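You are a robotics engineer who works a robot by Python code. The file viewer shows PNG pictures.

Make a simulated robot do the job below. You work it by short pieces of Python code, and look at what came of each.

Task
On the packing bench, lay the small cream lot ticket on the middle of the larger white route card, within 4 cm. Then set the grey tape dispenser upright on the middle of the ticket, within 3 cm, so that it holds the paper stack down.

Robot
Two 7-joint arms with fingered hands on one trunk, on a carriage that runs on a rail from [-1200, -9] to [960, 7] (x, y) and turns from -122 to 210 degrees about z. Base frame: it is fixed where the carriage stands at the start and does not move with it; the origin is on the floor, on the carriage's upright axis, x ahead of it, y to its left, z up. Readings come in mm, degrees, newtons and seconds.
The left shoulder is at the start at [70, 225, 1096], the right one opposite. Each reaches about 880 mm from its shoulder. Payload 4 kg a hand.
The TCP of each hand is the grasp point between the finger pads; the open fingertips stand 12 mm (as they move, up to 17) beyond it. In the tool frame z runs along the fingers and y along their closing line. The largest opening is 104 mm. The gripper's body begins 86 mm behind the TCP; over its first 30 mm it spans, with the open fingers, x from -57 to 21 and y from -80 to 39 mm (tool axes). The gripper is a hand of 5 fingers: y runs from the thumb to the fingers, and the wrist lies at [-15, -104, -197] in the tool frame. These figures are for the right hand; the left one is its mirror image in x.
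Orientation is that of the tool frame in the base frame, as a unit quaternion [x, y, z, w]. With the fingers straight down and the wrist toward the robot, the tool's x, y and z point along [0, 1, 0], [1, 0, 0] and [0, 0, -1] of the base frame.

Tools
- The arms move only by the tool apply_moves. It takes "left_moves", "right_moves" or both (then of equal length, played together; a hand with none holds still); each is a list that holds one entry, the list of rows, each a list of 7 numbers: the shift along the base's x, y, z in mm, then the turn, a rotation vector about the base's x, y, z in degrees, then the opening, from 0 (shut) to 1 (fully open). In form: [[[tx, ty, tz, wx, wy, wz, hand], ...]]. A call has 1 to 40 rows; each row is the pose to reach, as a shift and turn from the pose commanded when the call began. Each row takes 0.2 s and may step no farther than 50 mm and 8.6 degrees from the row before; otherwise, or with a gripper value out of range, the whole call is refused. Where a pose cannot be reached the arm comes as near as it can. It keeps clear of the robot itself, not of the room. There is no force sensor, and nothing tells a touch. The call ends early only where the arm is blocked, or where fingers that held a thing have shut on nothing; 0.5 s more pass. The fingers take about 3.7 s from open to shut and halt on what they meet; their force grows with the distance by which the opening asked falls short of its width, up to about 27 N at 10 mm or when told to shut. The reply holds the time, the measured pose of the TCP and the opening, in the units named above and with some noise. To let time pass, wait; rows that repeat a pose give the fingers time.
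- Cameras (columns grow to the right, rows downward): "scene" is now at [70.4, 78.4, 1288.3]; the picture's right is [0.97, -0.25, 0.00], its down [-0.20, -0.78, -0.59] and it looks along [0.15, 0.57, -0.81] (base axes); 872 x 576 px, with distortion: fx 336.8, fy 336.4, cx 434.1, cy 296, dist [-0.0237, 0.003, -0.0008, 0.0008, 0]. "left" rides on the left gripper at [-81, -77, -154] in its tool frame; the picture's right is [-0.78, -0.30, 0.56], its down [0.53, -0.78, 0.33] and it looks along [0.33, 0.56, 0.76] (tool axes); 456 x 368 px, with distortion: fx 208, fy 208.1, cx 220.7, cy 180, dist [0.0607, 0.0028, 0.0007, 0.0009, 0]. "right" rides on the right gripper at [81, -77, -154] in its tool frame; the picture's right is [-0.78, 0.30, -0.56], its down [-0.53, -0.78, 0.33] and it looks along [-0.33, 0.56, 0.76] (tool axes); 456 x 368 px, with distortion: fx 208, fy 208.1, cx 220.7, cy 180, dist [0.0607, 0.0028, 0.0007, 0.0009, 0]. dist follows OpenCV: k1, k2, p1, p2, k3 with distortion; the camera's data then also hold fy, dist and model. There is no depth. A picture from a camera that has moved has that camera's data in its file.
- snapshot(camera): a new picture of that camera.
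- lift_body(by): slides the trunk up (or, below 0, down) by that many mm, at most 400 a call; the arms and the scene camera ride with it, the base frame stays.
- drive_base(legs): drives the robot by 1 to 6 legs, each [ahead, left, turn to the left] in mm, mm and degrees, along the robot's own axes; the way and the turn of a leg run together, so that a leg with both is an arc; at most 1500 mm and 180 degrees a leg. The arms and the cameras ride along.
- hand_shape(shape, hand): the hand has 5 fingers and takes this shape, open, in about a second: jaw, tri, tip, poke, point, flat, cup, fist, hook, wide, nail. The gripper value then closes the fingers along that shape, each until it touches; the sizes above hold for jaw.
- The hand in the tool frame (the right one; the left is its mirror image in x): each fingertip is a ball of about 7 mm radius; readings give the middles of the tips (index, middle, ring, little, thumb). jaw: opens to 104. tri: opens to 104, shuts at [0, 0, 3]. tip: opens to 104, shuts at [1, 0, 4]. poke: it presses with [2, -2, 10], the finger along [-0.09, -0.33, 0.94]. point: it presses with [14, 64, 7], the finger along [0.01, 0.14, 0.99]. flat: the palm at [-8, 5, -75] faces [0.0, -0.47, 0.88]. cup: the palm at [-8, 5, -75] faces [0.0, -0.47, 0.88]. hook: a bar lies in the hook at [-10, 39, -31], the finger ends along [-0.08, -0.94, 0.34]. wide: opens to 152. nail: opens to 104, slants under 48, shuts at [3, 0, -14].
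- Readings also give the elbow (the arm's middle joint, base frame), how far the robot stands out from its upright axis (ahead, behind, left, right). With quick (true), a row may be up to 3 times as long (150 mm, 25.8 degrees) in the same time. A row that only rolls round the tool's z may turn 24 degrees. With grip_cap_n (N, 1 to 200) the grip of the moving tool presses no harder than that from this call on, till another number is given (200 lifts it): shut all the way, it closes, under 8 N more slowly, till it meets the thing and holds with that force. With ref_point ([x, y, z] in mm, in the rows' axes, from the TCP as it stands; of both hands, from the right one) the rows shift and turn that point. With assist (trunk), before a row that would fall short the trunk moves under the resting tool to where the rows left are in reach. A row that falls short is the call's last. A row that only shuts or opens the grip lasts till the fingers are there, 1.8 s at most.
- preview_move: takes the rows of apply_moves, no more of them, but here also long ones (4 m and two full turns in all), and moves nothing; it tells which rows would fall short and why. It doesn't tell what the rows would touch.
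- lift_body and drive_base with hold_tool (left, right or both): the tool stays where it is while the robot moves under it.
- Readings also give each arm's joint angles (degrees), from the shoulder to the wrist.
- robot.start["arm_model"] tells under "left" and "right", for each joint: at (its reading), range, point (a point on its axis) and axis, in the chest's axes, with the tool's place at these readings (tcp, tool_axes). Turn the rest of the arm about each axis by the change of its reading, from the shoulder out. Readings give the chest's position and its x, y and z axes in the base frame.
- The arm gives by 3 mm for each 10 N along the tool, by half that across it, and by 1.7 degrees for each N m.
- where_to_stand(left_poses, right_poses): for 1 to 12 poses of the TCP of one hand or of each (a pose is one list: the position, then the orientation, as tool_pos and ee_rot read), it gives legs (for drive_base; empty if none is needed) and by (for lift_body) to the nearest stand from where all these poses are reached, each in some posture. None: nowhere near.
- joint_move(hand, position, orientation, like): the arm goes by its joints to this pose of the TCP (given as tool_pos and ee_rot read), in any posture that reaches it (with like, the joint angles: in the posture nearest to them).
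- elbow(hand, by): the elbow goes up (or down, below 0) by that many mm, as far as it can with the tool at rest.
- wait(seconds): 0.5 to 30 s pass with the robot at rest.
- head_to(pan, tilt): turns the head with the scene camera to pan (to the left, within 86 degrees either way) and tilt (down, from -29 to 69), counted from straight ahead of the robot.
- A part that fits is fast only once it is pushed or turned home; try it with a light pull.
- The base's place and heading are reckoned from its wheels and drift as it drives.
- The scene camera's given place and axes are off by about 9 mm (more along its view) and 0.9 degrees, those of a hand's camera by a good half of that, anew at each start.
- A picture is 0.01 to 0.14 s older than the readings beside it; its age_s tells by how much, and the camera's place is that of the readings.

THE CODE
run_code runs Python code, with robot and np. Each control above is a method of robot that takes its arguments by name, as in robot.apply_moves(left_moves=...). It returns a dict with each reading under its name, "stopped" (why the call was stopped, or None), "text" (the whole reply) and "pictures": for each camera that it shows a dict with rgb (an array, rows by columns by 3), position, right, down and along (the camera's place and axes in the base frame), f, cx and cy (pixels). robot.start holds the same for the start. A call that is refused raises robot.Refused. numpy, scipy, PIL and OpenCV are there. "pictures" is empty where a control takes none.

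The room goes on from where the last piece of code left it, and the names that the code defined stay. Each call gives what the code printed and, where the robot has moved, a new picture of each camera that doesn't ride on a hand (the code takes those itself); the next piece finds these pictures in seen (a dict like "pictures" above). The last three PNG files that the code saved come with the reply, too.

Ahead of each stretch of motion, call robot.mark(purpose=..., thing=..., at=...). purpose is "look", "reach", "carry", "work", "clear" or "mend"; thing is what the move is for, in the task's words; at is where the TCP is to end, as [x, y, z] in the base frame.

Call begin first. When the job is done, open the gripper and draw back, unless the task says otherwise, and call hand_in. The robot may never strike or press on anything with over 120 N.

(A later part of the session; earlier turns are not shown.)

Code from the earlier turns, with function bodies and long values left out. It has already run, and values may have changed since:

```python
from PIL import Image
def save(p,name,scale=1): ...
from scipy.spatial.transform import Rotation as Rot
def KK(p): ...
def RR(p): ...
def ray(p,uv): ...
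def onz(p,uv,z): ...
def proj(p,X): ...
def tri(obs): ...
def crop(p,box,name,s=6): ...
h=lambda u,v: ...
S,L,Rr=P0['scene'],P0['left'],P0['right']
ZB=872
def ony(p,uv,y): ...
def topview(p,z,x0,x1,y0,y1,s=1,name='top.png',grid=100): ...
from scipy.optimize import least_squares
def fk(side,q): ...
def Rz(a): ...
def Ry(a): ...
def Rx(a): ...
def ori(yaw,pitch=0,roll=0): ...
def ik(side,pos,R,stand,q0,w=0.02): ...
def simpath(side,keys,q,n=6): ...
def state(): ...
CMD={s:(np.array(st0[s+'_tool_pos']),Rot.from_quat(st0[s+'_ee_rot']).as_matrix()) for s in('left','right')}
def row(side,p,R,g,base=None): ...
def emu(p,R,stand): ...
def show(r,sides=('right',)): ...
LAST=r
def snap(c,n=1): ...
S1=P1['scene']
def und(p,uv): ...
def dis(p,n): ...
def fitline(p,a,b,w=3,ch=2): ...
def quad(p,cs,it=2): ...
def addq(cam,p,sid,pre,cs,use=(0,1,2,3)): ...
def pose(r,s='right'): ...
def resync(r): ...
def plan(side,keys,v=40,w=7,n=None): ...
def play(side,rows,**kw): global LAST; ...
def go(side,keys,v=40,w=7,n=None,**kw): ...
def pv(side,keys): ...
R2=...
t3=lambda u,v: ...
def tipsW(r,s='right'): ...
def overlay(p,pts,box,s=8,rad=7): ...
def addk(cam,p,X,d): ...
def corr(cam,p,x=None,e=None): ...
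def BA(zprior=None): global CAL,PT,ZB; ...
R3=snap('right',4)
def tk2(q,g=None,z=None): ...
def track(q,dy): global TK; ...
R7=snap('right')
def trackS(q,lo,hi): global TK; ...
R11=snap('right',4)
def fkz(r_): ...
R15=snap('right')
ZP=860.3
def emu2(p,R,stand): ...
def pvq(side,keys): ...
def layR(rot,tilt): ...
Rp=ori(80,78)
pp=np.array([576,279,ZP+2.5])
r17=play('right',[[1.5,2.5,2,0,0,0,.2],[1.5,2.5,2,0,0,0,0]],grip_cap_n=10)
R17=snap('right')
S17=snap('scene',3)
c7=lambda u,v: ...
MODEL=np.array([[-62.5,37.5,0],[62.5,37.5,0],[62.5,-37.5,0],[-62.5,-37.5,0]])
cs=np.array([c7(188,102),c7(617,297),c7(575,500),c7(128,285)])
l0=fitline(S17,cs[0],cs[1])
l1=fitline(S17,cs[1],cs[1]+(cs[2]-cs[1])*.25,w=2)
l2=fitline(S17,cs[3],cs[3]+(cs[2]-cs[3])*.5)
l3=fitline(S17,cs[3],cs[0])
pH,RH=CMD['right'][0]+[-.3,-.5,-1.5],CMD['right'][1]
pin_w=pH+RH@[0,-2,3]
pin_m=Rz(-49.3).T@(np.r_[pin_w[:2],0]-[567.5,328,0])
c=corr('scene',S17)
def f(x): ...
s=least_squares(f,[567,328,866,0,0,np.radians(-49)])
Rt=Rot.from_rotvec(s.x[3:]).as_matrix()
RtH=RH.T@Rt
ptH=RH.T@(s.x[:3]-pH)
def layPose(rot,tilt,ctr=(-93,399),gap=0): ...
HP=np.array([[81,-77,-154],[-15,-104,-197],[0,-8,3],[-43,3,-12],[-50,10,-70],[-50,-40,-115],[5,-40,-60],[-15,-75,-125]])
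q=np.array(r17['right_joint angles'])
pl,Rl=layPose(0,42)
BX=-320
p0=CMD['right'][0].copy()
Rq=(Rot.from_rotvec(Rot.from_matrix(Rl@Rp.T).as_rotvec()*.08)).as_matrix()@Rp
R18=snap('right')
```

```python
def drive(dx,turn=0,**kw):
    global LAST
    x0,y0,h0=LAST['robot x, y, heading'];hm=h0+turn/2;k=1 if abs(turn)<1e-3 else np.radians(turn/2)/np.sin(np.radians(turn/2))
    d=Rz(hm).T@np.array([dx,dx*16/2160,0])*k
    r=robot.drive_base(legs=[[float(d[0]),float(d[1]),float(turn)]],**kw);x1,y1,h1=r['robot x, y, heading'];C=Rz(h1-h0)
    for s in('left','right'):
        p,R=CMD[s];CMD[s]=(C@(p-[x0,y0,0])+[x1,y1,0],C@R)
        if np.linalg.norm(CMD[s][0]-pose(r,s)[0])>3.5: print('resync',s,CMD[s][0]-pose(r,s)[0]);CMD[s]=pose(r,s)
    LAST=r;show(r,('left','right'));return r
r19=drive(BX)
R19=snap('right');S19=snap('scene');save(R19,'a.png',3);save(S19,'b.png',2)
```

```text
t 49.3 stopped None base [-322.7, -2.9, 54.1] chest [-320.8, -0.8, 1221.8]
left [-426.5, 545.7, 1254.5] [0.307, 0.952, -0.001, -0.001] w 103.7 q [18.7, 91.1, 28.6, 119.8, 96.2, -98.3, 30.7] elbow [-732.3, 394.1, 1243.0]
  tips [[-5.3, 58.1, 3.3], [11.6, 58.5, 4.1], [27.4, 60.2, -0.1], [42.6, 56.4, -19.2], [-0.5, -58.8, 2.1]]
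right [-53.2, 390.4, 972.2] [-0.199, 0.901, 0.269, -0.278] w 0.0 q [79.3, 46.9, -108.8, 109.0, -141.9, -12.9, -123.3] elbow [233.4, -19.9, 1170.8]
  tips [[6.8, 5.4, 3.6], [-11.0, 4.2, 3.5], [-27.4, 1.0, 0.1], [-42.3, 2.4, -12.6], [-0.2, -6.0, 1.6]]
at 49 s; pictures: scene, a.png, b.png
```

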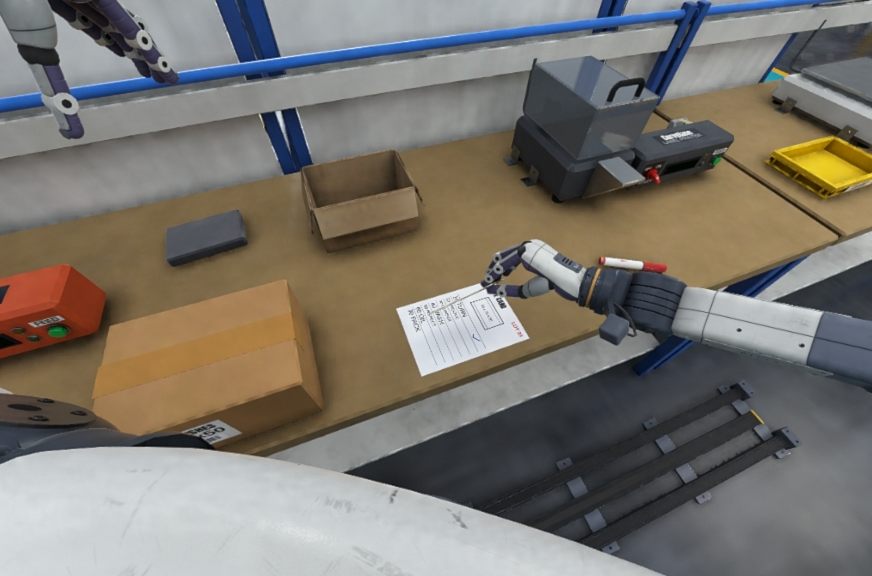

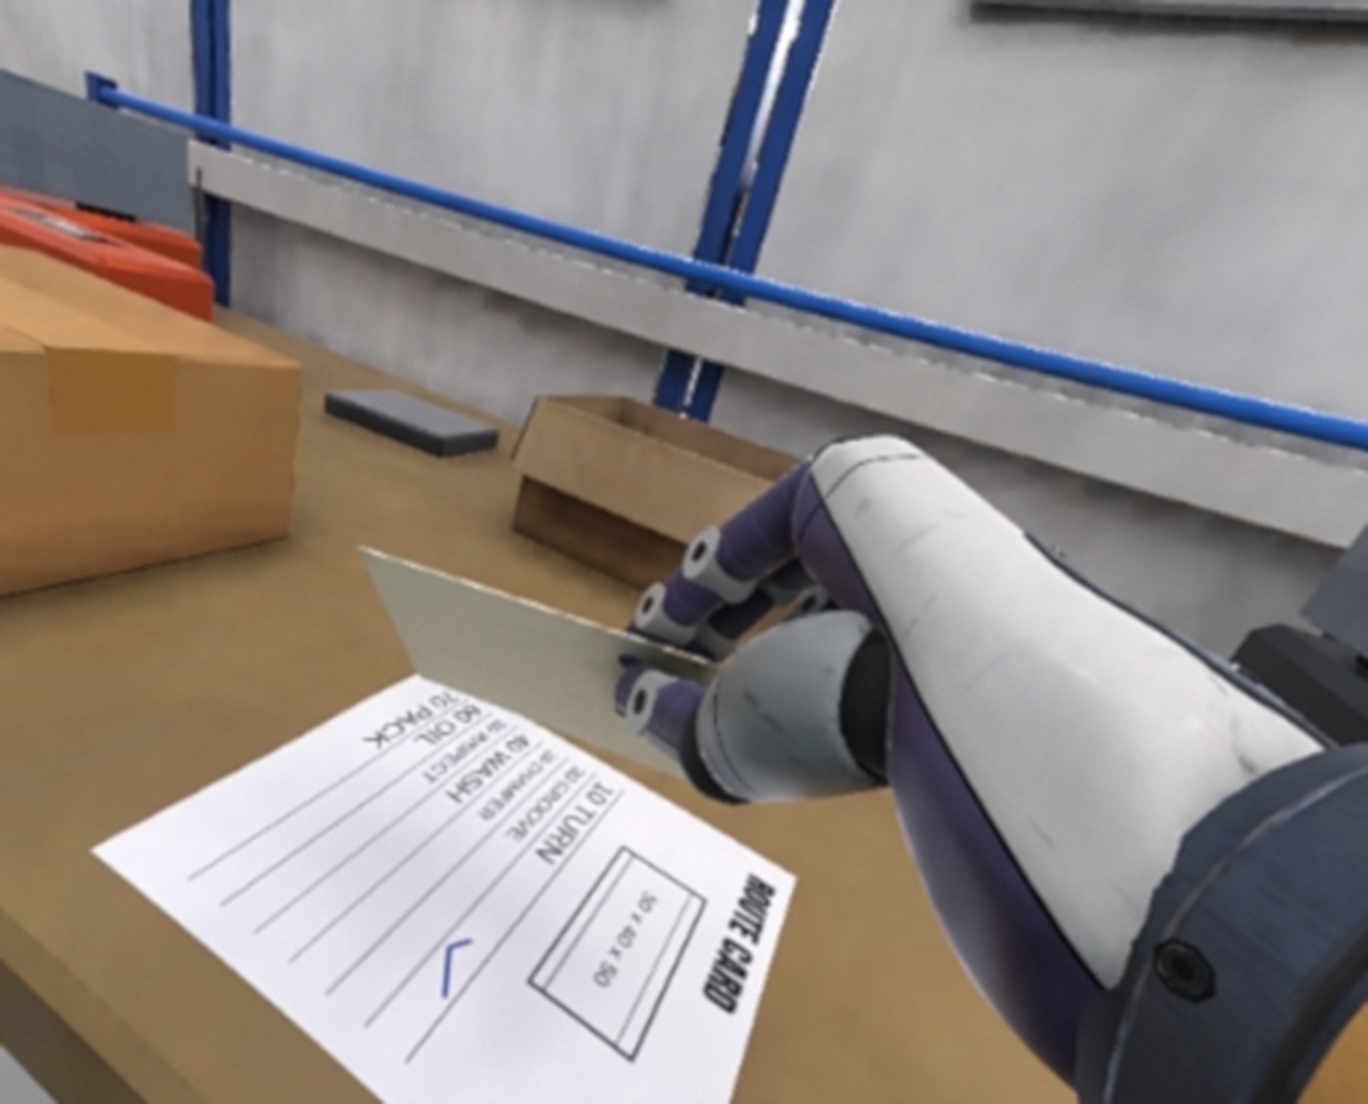

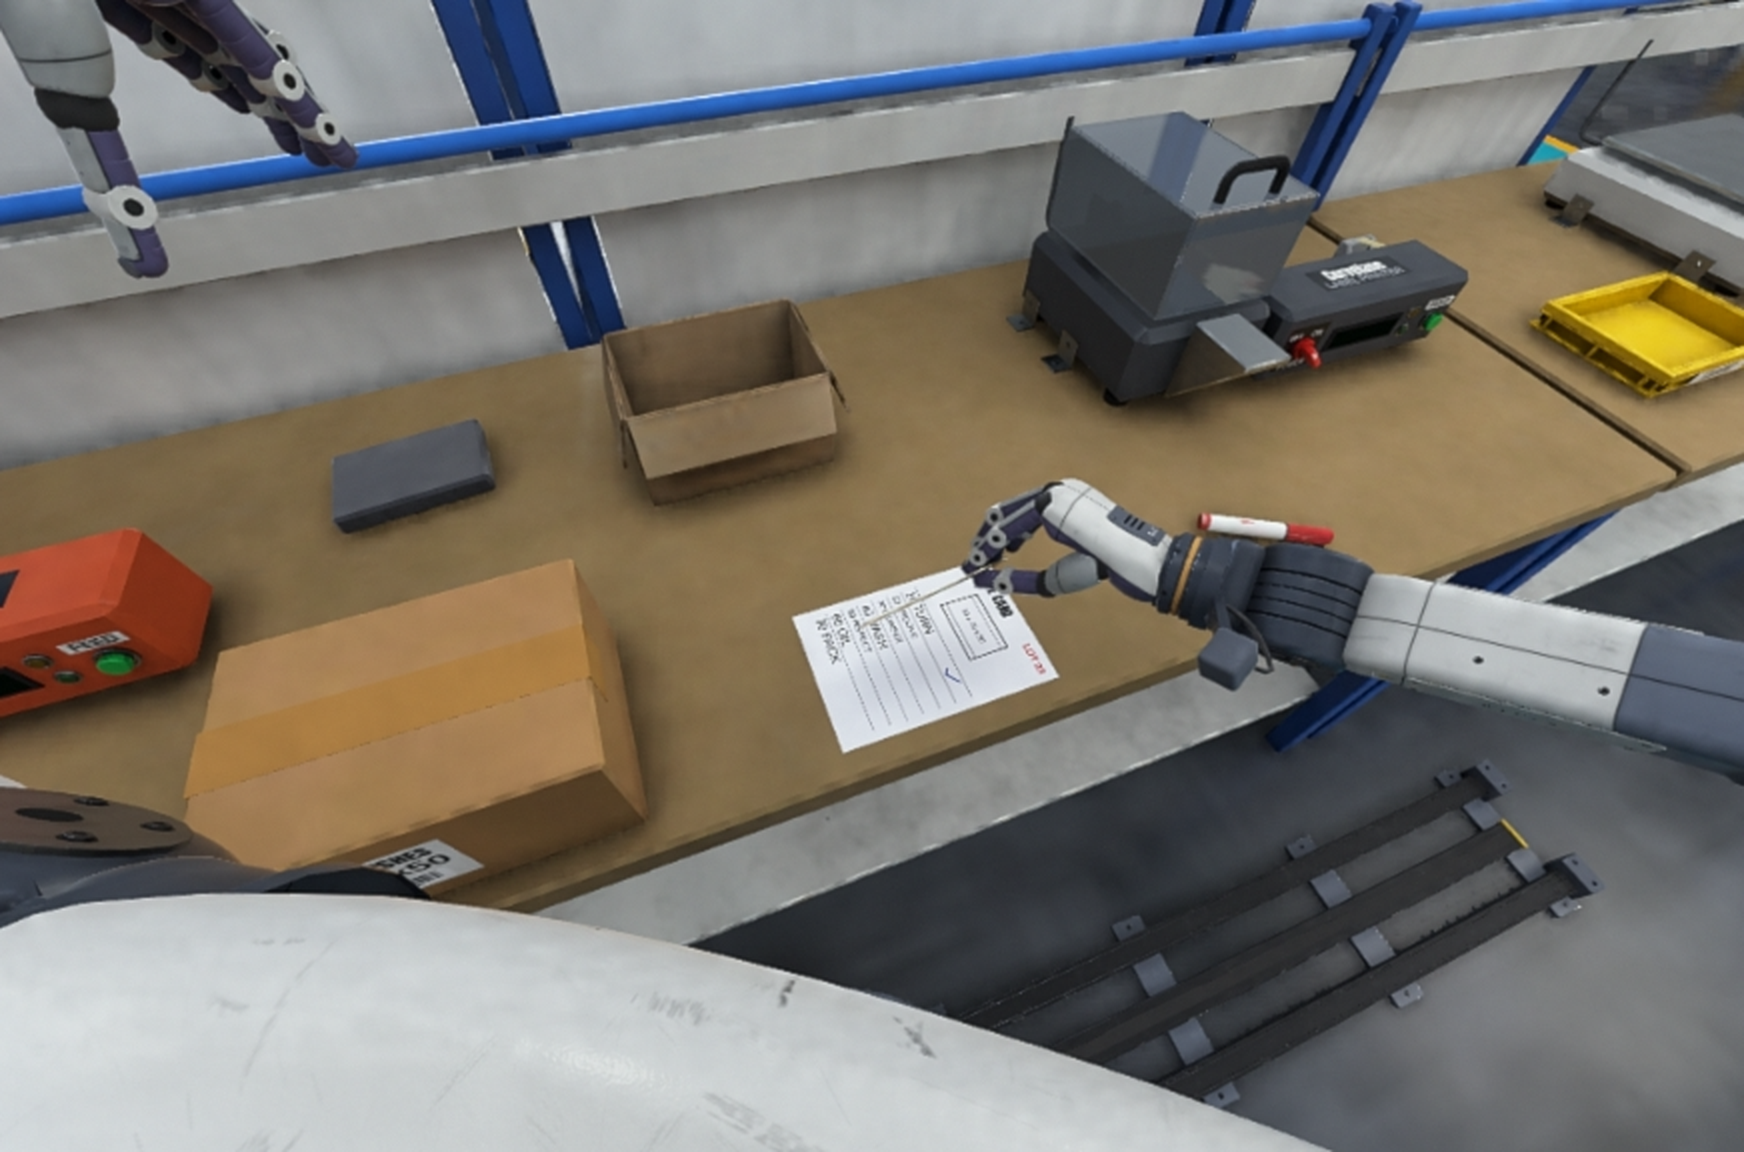

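```python
cq=quad(S19,[h(793,616),h(1003,555),h(1059,676),h(843,752)]);cS=corr('scene',S19);cR=corr('right',R19)
CW=np.array([onz(cS,u,ZB) for u in cq]);print(CW,(CW[0]+CW[2])/2)
CWh=np.array([onz(cR,t3(*u),ZP) for u in [(417,673),(798,877),(91,851)]]);print(CWh,(CWh[1]+CWh[2])/2)
# hand pose that goes with this picture
camT=pose(r19)[1].T@(np.array(R19['position'])-pose(r19)[0]);print(camT)
pH,RH=pose(r19);pin_w=pH+RH@[0,-.5,2.5]
def dl(c,A,B,uv):
    o,d=ray(c,uv);n=np.cross(A-o,B-o);return d@n/np.linalg.norm(n)*c['f']
def f(x):
    R=Rot.from_rotvec(x[3:]).as_matrix();W=MODEL@R.T+x[:3]
    return np.r_[(proj(cR,W[[3,0]])-[t3(358,546),t3(417,672)]).ravel()/.6,dl(cR,W[3],W[2],t3(722,663))/.6,dl(cR,W[0],W[1],t3(685,779))/.6,
      [dl(cS,W[3],W[2],(486,287.5))/1],(proj(cS,W[0])[0]-[434,311.5])/2,(R@pin_m+x[:3]-pin_w)/2]
s=least_squares(f,np.r_[pH+RH@ptH,Rot.from_matrix(RH@RtH).as_rotvec()]);Rt=Rot.from_rotvec(s.x[3:]).as_matrix();W=MODEL@Rt.T+s.x[:3];print(s.cost,s.fun,W,Rt[:,2]*100,proj(cS,W))
RtH=RH.T@Rt;ptH=RH.T@(s.x[:3]-pH);print('in tool',MODEL@RtH.T+ptH)
for tilt in (35,42,50):
    pl,Rl=layPose(0,tilt);print(tilt,pl,np.degrees(Rot.from_matrix(Rl@RH.T).as_rotvec()),(HP@Rl.T+pl).ravel());print(pvq('right',[(pl,Rl,0),(pl+[45,-60,50],Rl,0)]))
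```

```text
[[-198.1  472.6  861.7]
 [  17.5  473.8  861.7]
 [  11.6  325.4  861.7]
 [-197.3  324.1  861.7]] [-93.2 399.  861.7]
[[-201.3  461.   860.3]
 [  12.8  473.6  860.3]
 [-197.1  322.7  860.3]] [-92.2 398.2 860.3]
[  81.3  -77.2 -155.1]
8.212585859214007 [ 0.2 -0.9  0.2  1.2 -0.8  1.1  0.3 -2.7  2.   0.7 -0.7  0.5] [[-153.7  405.6  910.5]
 [ -30.   419.9  921.1]
 [ -31.6  384.5  987.2]
 [-155.3  370.3  976.6]] [-14.   87.4  46.4] [[428.7 315.4]
 [490.1 286.3]
 [504.8 278.2]
 [435.3 311.1]]
in tool [[ 45.   -3.9 110. ]
 [-52.9 -12.4  32.7]
 [ -7.7  -0.2 -25.9]
 [ 90.2   8.3  51.4]]
35 [-52.5 388.5 895.9] [26.9  6.3 -5.3] [-15.5 202.  902.5  88.1 216.5 873.3 -53.8 387.1 887.6 -11.6 406.5 893.7  29.3 373.6 920.3  60.5 321.  892.3 -16.6 327.  883.6  41.6 278.7 872.3]
every row is in reach
42 [-52.5 393.1 901.5] [19.9  6.  -5.6] [-15.5 208.8 930.8  88.1 219.7 900.  -53.8 390.8 893.4 -11.6 410.8 897.1  29.3 381.4 927.5  60.5 325.7 906.1 -16.6 330.6 896.8  41.6 281.3 891.4]
every row is in reach
50 [-52.5 399.2 907.1] [11.9  5.5 -6. ] [-15.5 220.8 961.8  88.1 227.3 929.8 -53.8 395.7 899.4 -11.6 416.1 900.3  29.3 391.2 934.5  60.5 333.1 921.1 -16.6 336.6 911.2  41.6 287.  912.7]
every row is in reach
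at 49 s; pictures: scene
```

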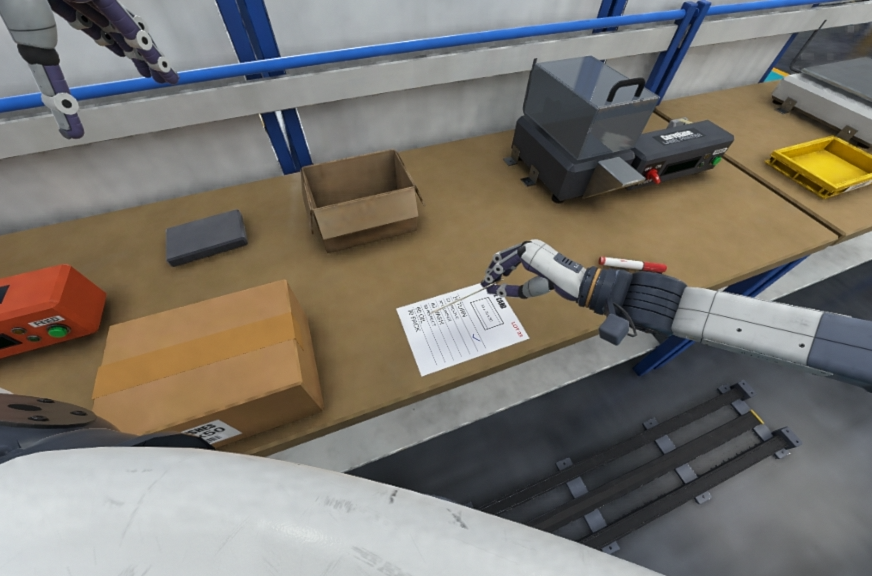

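```python
pl,Rl=layPose(0,45,ctr=(-93,399),gap=1.0)
print('thumb in ticket',RtH.T@(np.array(r19['right_fingertips'][4])-ptH))
robot.mark(purpose='carry',thing='lot ticket',at=pl.round().tolist())
r20=go('right',[(pl+[0,0,12],Rl,0),(pl,Rl,0)],v=12,w=5,n=9)
R20=snap('right');S20=snap('scene');save(R20,'a.png',3);crop(S20,(370,250,590,400),'b.png',6)
```

```text
thumb in ticket [ 40.1 -19.6  -4.5]
t 51.4 stopped None base [-322.7, -2.9, 54.1] chest [-321.9, -1.9, 1222.7]
right [-54.5, 395.1, 905.7] [-0.176, 0.845, 0.423, -0.277] w 0.0 q [47.3, 43.7, -88.5, 97.0, -141.6, -29.3, -146.8] elbow [193.3, -51.4, 1044.5]
  tips [[6.8, 5.4, 3.6], [-11.0, 4.2, 3.5], [-27.4, 1.0, 0.1], [-42.3, 2.4, -12.6], [-0.2, -6.0, 1.6]]
  off cmd [-2.  -0.2  1. ] [ 0.1  0.1 -0.3] rows 9
  ! right joints allow a turn about the tool's z of [30.0, -70.0]
at 51 s; pictures: scene, a.png, b.png
```

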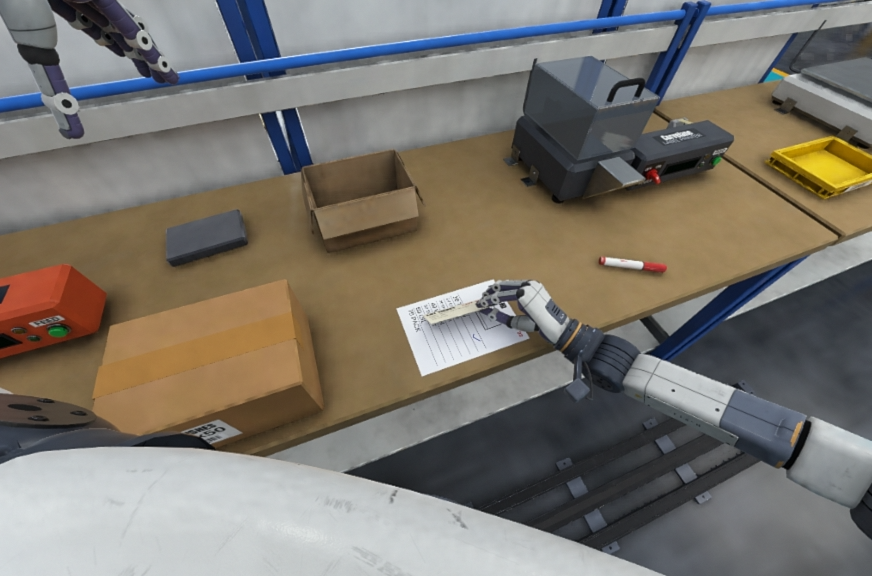

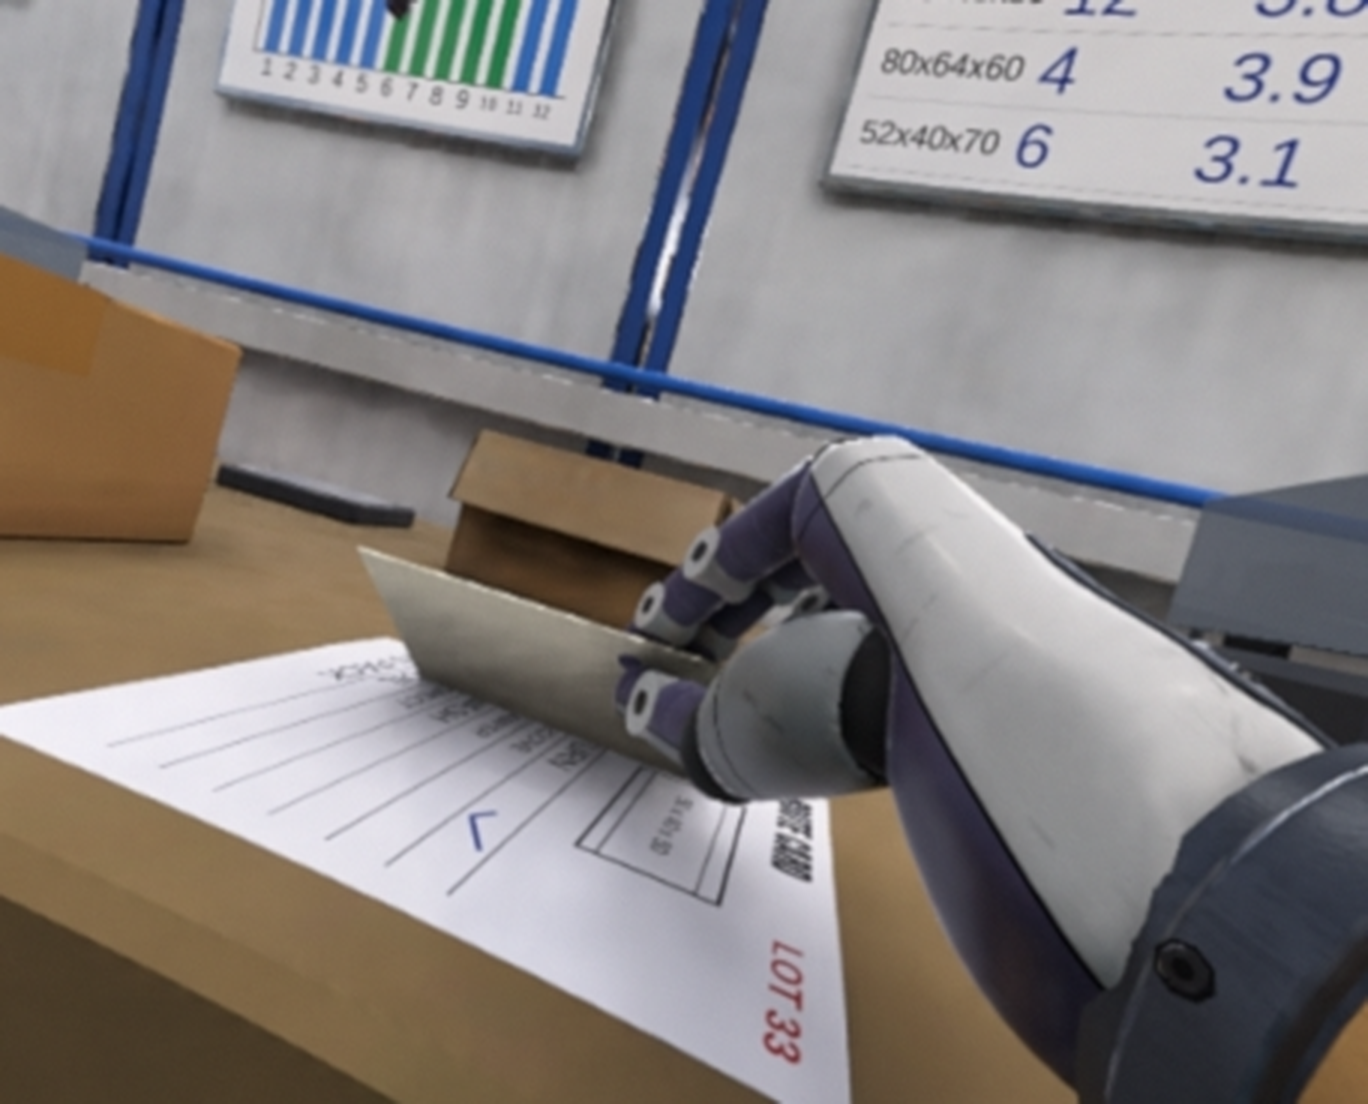

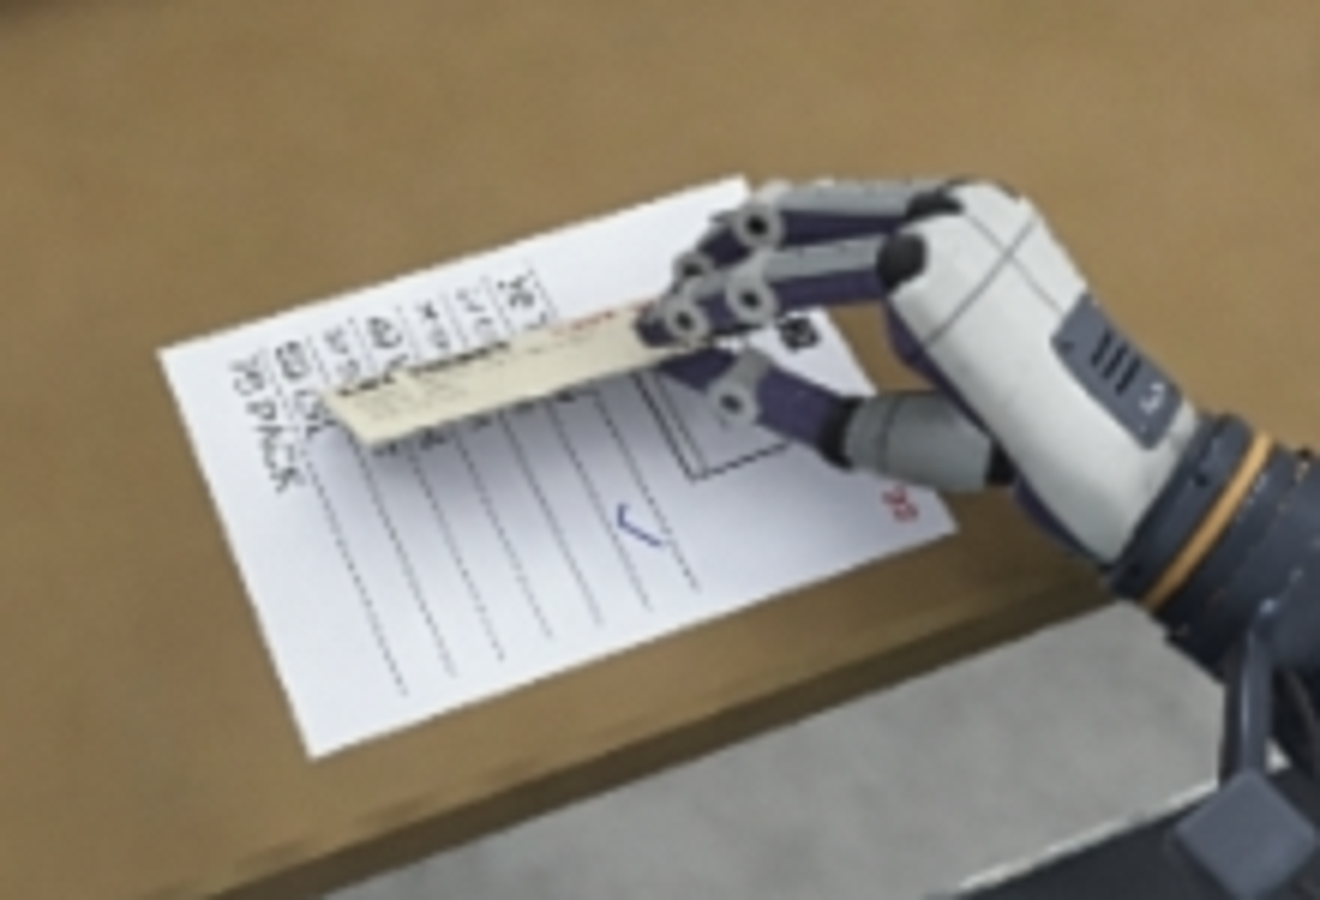

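```python
c6=lambda u,v:(370+(u+.5)/6-.5,250+(v+.5)/6-.5)
X,e=tri([(corr('scene',S20),c6(320,393)),(corr('right',R20),t3(419,675))]);print(X,e)
if X[2]<867:
    d=np.array([0.12,-0.82,0.56]);robot.mark(purpose='clear',thing='lot ticket',at=(pl+36*d).round().tolist())
    rows=[[*(d*s).tolist(),0,0,0,g] for s,g in [(1,.1),(3,.15),(8,.2),(15,.22),(23,.25),(31,.28),(36,.3)]]
    r21=play('right',rows)
    R21=snap('right');S21=snap('scene');save(R21,'a.png',3);crop(S21,(370,250,590,400),'b.png',6)
```

```text
[-156.2  437.   861.9] [2.5, 2.5]
t 53.3 stopped None base [-322.7, -2.9, 54.1] chest [-321.9, -1.8, 1222.7]
right [-50.3, 366.0, 924.1] [-0.175, 0.845, 0.422, -0.277] w 29.9 q [46.5, 49.5, -87.6, 104.0, -141.1, -28.0, -147.6] elbow [202.3, -77.3, 1061.7]
  tips [[6.1, 21.7, 4.2], [-10.7, 23.0, 4.3], [-27.7, 22.9, 1.8], [-41.7, 25.2, -12.3], [0.3, -23.2, 2.3]]
  off cmd [-2.1  0.2 -0.7] [-0.1  0.2 -0.3] rows 7
  ! right joints allow a turn about the tool's z of [20.0, -60.0]
at 53 s; pictures: scene, a.png, b.png
```

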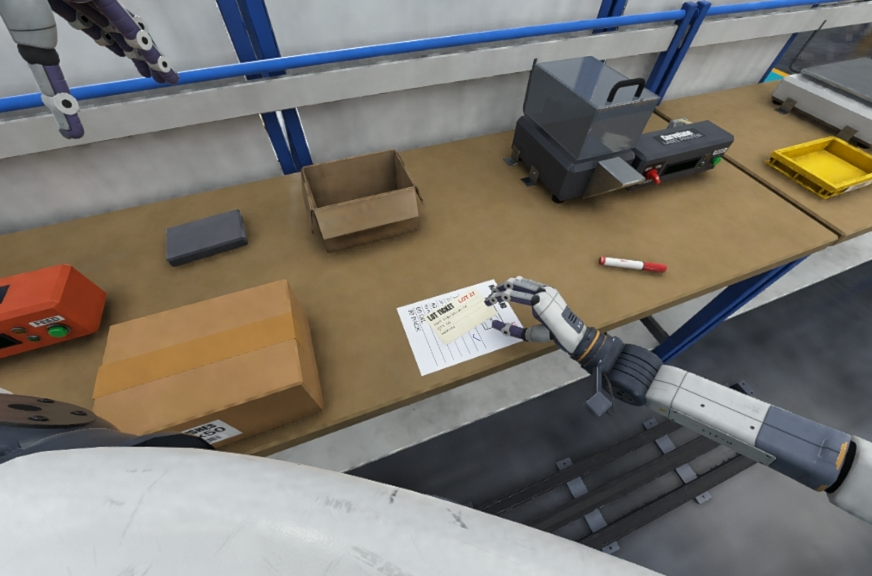

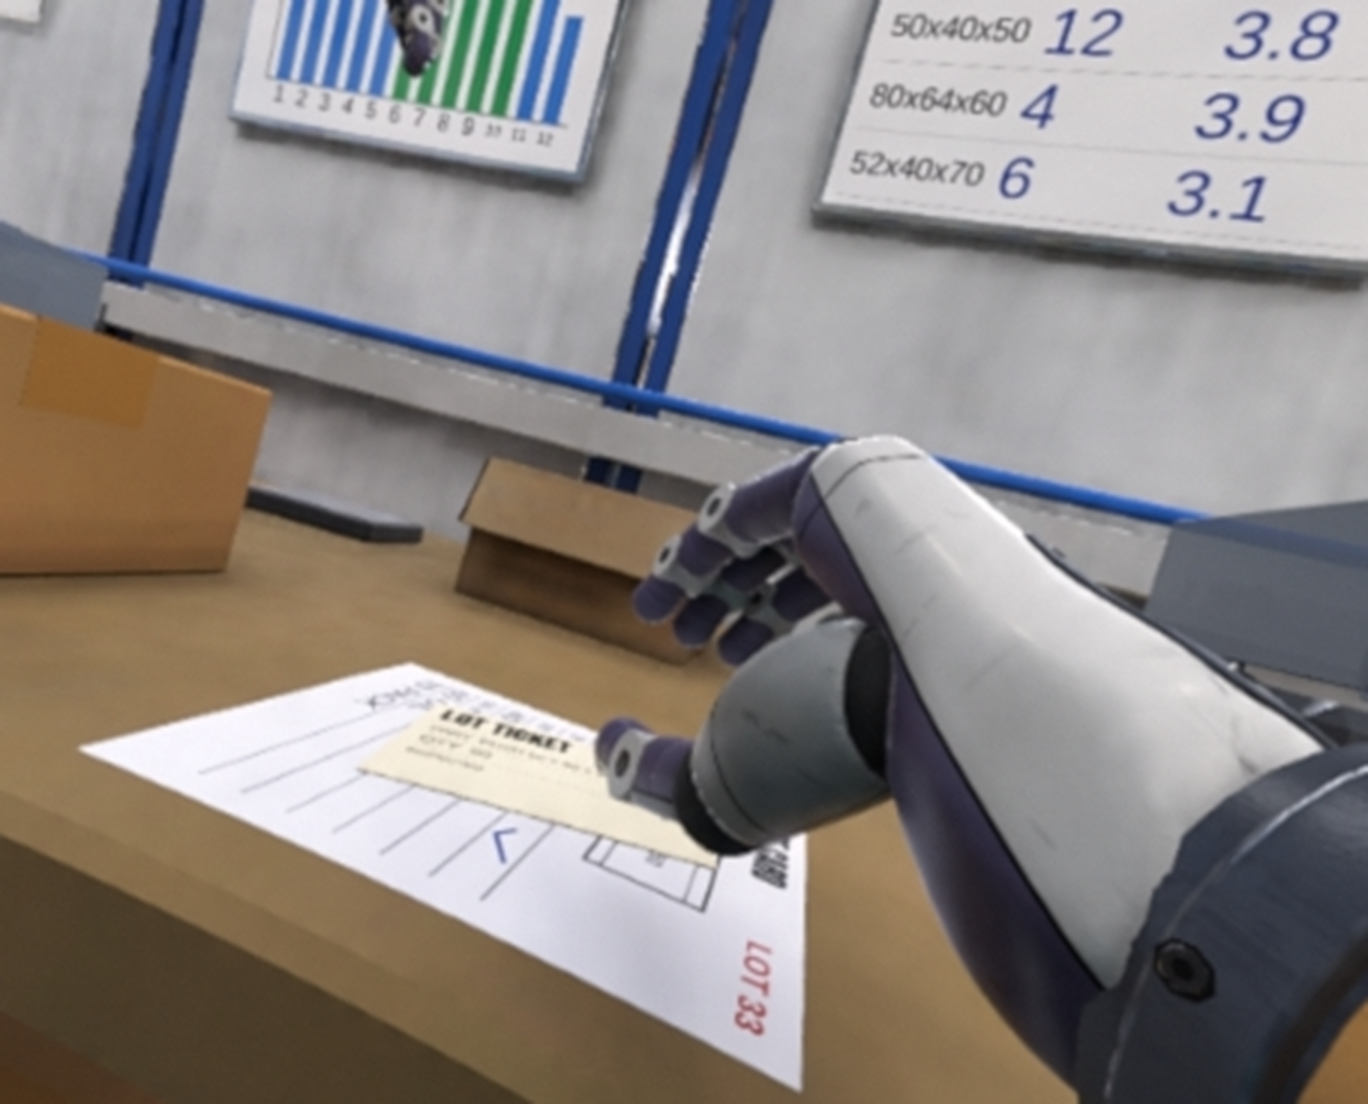

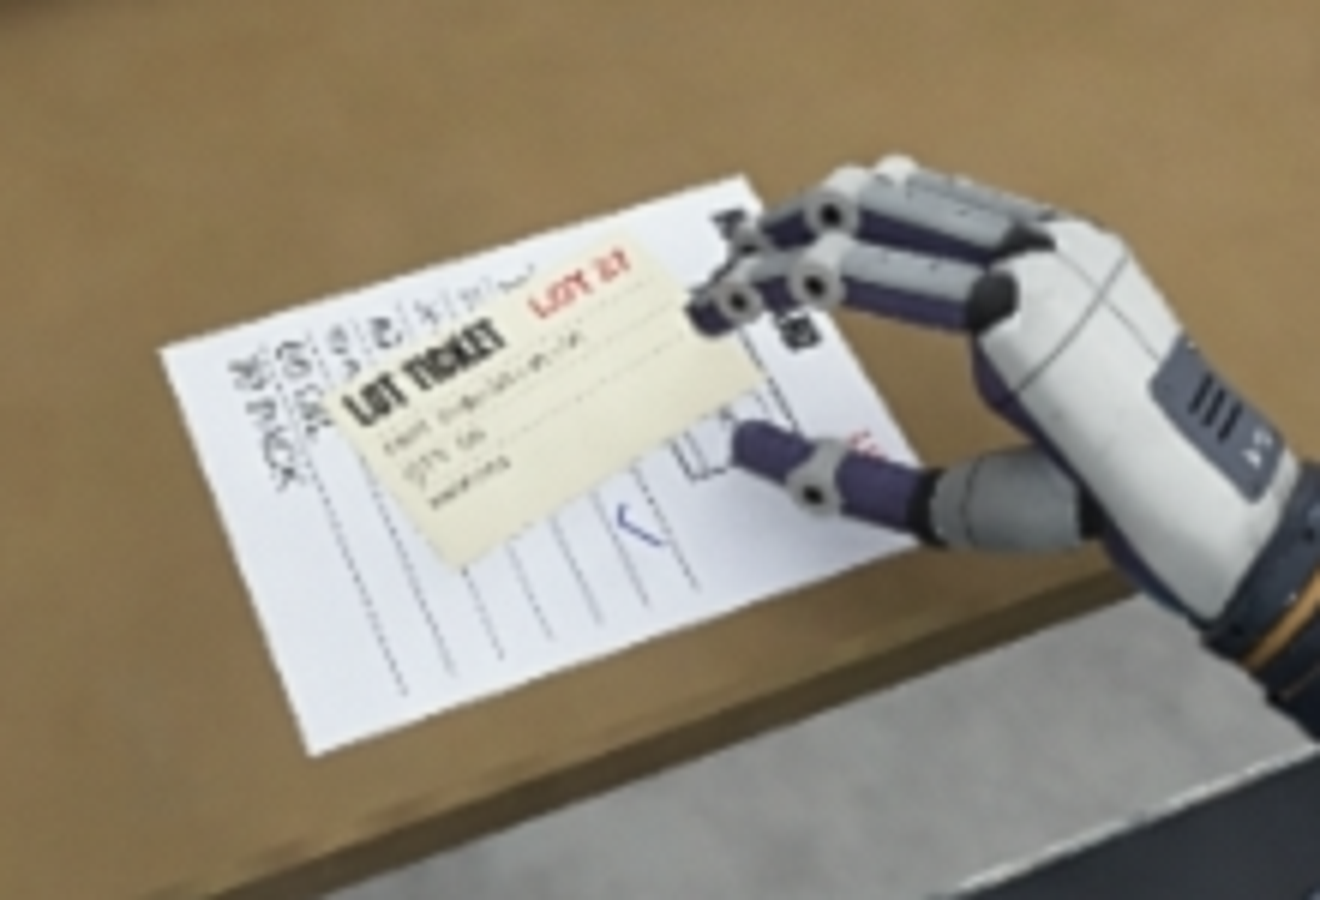

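```python
S21=snap('scene',3);cS=corr('scene',S21)
tq=quad(S21,[c6(318,398),c6(633,226),c6(764,381),c6(452,578)]);TW=np.array([onz(cS,u,ZB+.5) for u in tq]);print(TW,TW.mean(0))
cq=quad(S21,[c6(158,350),c6(741,176),c6(958,530),c6(311,757)]);CW=np.array([onz(cS,u,ZB) for u in cq]);print(CW,(CW[1]+CW[3])/2)
def cr(p,box,s): return np.array(Image.fromarray(p['rgb']).crop(box).resize(((box[2]-box[0])*s,(box[3]-box[1])*s),Image.BICUBIC))
boxes=[(S1,(570,120,620,170)),(S21,(655,100,705,150)),(R2,(228,42,278,92)),(R7,(312,40,362,90)),(R11,(248,110,298,160)),(R15,(250,112,300,162))]
ims=[cr(p,b,10) for p,b in boxes];Image.fromarray(np.vstack([np.hstack(ims[:3]),np.hstack(ims[3:])])).save('a.png')
```

```text
[[-157.6  433.5  862.2]
 [ -35.3  460.7  862.2]
 [ -11.8  395.1  862.2]
 [-138.7  363.3  862.2]] [-85.8 413.1 862.2]
[[-197.9  473.1  861.7]
 [  10.3  473.8  861.7]
 [  14.5  325.4  861.7]
 [-197.3  324.4  861.7]] [-93.5 399.1 861.7]
at 53 s; pictures: a.png
```

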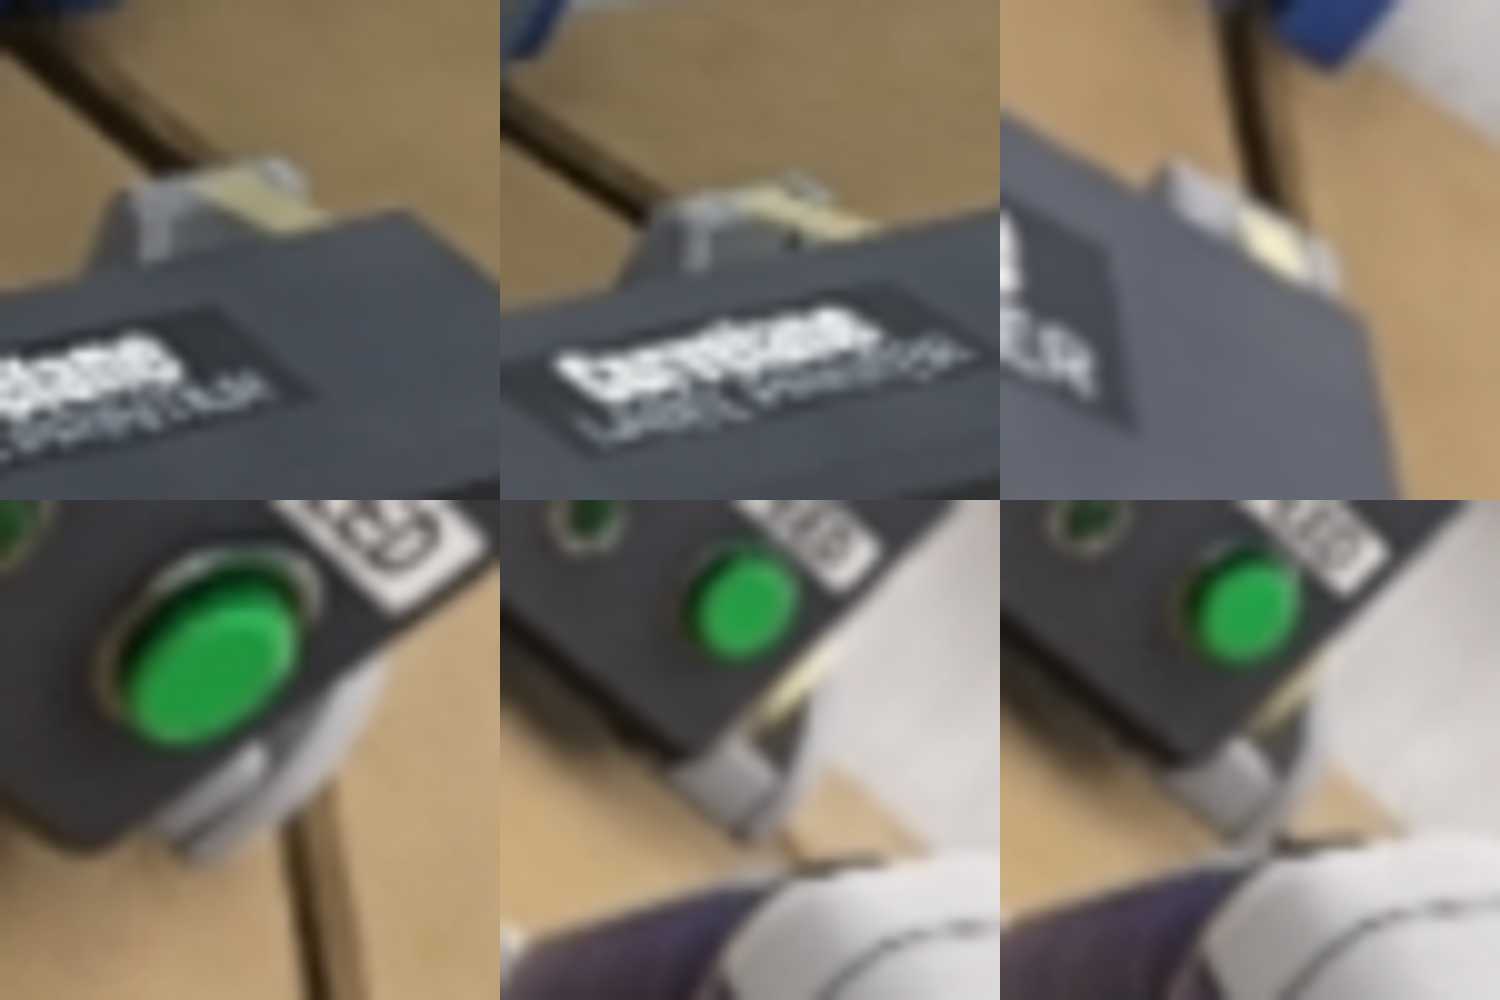

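```python
def bx(i,u,v):
    p,b=boxes[i];return (corr('scene' if i<2 else 'right',p),(b[0]+((u%500)+.5)/10-.5,b[1]+((v%500)+.5)/10-.5))
print('far top left',tri([bx(0,125,192),bx(1,670,205),bx(2,1172,165)]))
print('far top right',tri([bx(0,285,160),bx(1,805,175),bx(2,1335,250)]))
print('tape far',tri([bx(0,222,182),bx(1,755,200),bx(2,1262,222)]))
print('near bottom right',onz(*bx(3,205,865),ZP),onz(*bx(4,755,845),ZP),tri([bx(3,205,865),bx(4,755,845)]))
cS1=corr('scene',S1);c2=corr('right',R2);c3=corr('right',R3);c8=lambda u,v:(520+(u+.5)/8-.5,100+(v+.5)/8-.5)
print('box rear top right',tri([(cS1,c8(722,326)),(c2,t3(793,223)),(corr('scene',S19),h(1420,241))]))
print('box front top right',tri([(cS1,c8(912,477)),(c2,t3(814,323)),(c3,t3(1127,222))]))
print('box front bottom right',tri([(cS1,c8(790,747)),(c2,t3(727,405)),(c3,t3(935,351))]))
print('hopper top front right',tri([(cS1,(523,122.5)),(corr('scene',S19),h(1318,193)),(corr('scene',S),h(1133,87))]))
print('handle top',tri([(cS1,(482,104)),(corr('scene',S19),h(1262,157)),(corr('scene',S),h(1038,27))]))
print('upright top',tri([(cS1,(596,13)),(corr('scene',S19),h(1380,5))]))
```

```text
far top left (array([753.8, 800.4, 916.3]), [1.1, 1.0, 1.4])
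far top right (array([808.7, 802.3, 916. ]), [1.8, 1.2, 2.6])
tape far (array([780.3, 794.3, 917.7]), [1.4, 2.0, 2.5])
near bottom right [816.3 664.7 860.3] [825.2 683.5 860.3] (array([804.9, 653.5, 865.4]), [0.5, 0.5])
box rear top right (array([732.1, 686.7, 975.4]), [2.2, 1.8, 2.6])
box front top right (array([739.5, 611.5, 971.6]), [1.7, 1.5, 0.9])
box front bottom right (array([742.3, 605.5, 880.7]), [1.0, 0.6, 0.8])
hopper top front right (array([ 435.7,  637.3, 1092.5]), [0.4, 0.6, 0.3])
handle top (array([ 352.9,  651.8, 1131.1]), [0.5, 0.4, 0.7])
upright top (array([ 841.1,  996.8, 1140. ]), [0.6, 0.6])
at 53 s; pictures: none, as the robot has not moved
```

```python
CUR=(-322.7,54.1,1221.5)
qL=np.array(r21['left_joint angles'])
for bx_ in (580,660):
    stand=(bx_,54.1,1221.5)
    ks=[((720,640,1150),15),((783,735,1030),0),((783,735,890),0),((783,735,1050),0),((740,450,1060),20)]
    q=qL
    for p,y in ks:
        q,e,pts=ik('left',p,ori(y),stand,q,.3);print(bx_,p,q,round(e,1),'elbow',pts[3])
    k0=[(*emu2(p,ori(y),stand),1) for p,y in ks];print(pvq('left',k0))
    for st2 in [(420,125,1221.5),(330,115,1221.5)]:
        q2,e,pts=ik('left',(-86,413,890),ori(103),st2,q,.3);print('   ',st2,q2,round(e,1),pts[3],pvq('left',k0+[(*emu2((-86,413,z),ori(103),st2),1) for z in(1000,890)]))
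pR=Rz(54.1)@[400,-260,0]+[-322.7,0,1110]
for y,pt in [(85,25),(75,10),(95,30)]: print(pR,y,pt,pvq('right',[(CMD['right'][0]+[20,-25,45],Rl,.5),(pR,ori(y,pt),1)]),*ik('right',pR,ori(y,pt),CUR,np.array(r21['right_joint angles']),.3)[:2])
```

```text
580 (720, 640, 1150) [-47.9 128.   51.   91.5 121.5 -49.7 -11.9] 0.0 elbow [ 330.7  480.2 1360.6]
580 (783, 735, 1030) [-66.  147.   37.5  60.1 163.7 -44.3 -62.9] 13.7 elbow [ 457.2  512.4 1325.7]
580 (783, 735, 890) [-66.  147.   26.3  78.1 164.  -17.7 -63.5] 72.3 elbow [ 454.4  513.4 1323.1]
580 (783, 735, 1050) [-66.  147.   40.5  57.7 160.5 -48.1 -60.5] 9.7 elbow [ 457.8  512.1 1326.5]
580 (740, 450, 1060) [-52.4 127.5  54.4 130.5  75.5 -45.   50.3] 0.1 elbow [ 334.5  487.9 1346.3]
left hand would fall short: row 2, 3, 4 (row 2: joint 1, 2 at its end (1 is at the shoulder); short by 19.0 mm and 2.0 degrees; another posture of the arm reaches the las
    (420, 125, 1221.5) [-66.  147.   30.9  97.8  49.8 -15.3  78.6] 28.7 [-105.4   50.3 1324.1] left hand would fall short: row 2, 3, 4, 7 (row 2: joint 1, 2 at its end (1 is at the shoulder); short by 19.0 mm and 2.0 degrees; another posture of the arm reaches the 
    (330, 115, 1221.5) [-66.  142.3  31.3 111.6  35.3 -32.1  98.6] 0.1 [-193.8  118.1 1317.9] left hand would fall short: row 2, 3, 4 (row 2: joint 1, 2 at its end (1 is at the shoulder); short by 19.0 mm and 2.0 degrees; another posture of the arm reaches the las
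660 (720, 640, 1150) [-38.1 116.9  43.6  97.3 121.4 -53.8 -17.7] 0.0 elbow [ 344.9  455.1 1343.1]
660 (783, 735, 1030) [-66.  136.6  42.7  63.1 154.5 -50.7 -63.3] 0.1 elbow [ 478.3  514.4 1312.4]
660 (783, 735, 890) [-66.  141.3  24.5  77.1 164.  -23.9 -69.3] 49.3 elbow [ 501.2  515.7 1315. ]
660 (783, 735, 1050) [-61.9 138.6  37.1  62.8 160.  -51.6 -65. ] 0.0 elbow [ 484.3  509.2 1331.4]
660 (740, 450, 1060) [-42.7 109.8  46.4 138.9  79.1 -48.9  37.7] 0.1 elbow [ 320.8  452.4 1306.8]
left hand would fall short: row 3, 4 (row 3: joint 1, 5 at its end (1 is at the shoulder); short by 110.0 mm and 0.0 degrees; another posture of the arm reaches the last 
    (420, 125, 1221.5) [-66.  147.   30.9  97.8  49.9 -15.3  78.5] 28.7 [-105.4   50.3 1324.1] left hand would fall short: row 3, 4, 7 (row 3: joint 1, 5 at its end (1 is at the shoulder); short by 110.0 mm and 0.0 degrees; another posture of the arm reaches the la
    (330, 115, 1221.5) [-66.  142.3  31.3 111.6  35.3 -32.1  98.6] 0.1 [-193.9  118.1 1317.9] left hand would fall short: row 3, 4 (row 3: joint 1, 5 at its end (1 is at the shoulder); short by 110.0 mm and 0.0 degrees; another posture of the arm reaches the last 
[ 122.5  171.6 1110. ] 85 25 right hand would fall short: row 2 (row 2: joint 4 at its end (1 is at the shoulder); short by 55.0 mm and 10.0 degrees; the last pose is in reach with the trunk moved by [  58.8  107.7  -57.4  144.   -96.3   23.4 -163.5] 6.766614885127149
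[ 122.5  171.6 1110. ] 75 10 right hand would fall short: row 2 (row 2: joint 4 at its end (1 is at the shoulder); short by 77.0 mm and 19.0 degrees; the last pose is in reach with the trunk moved by [  73.6   92.2  -56.8  144.  -101.9   60.1 -142.9] 3.075511786143367
[ 122.5  171.6 1110. ] 95 30 right hand would fall short: row 2 (row 2: joint 5 at its end (1 is at the shoulder); short by 111.0 mm and 17.0 degrees; another posture of the arm reaches the last pose [  24.4  121.8  -40.1  140.7 -138.4  -11.2 -125.4] 0.06132034613878264
at 53 s; pictures: scene
```

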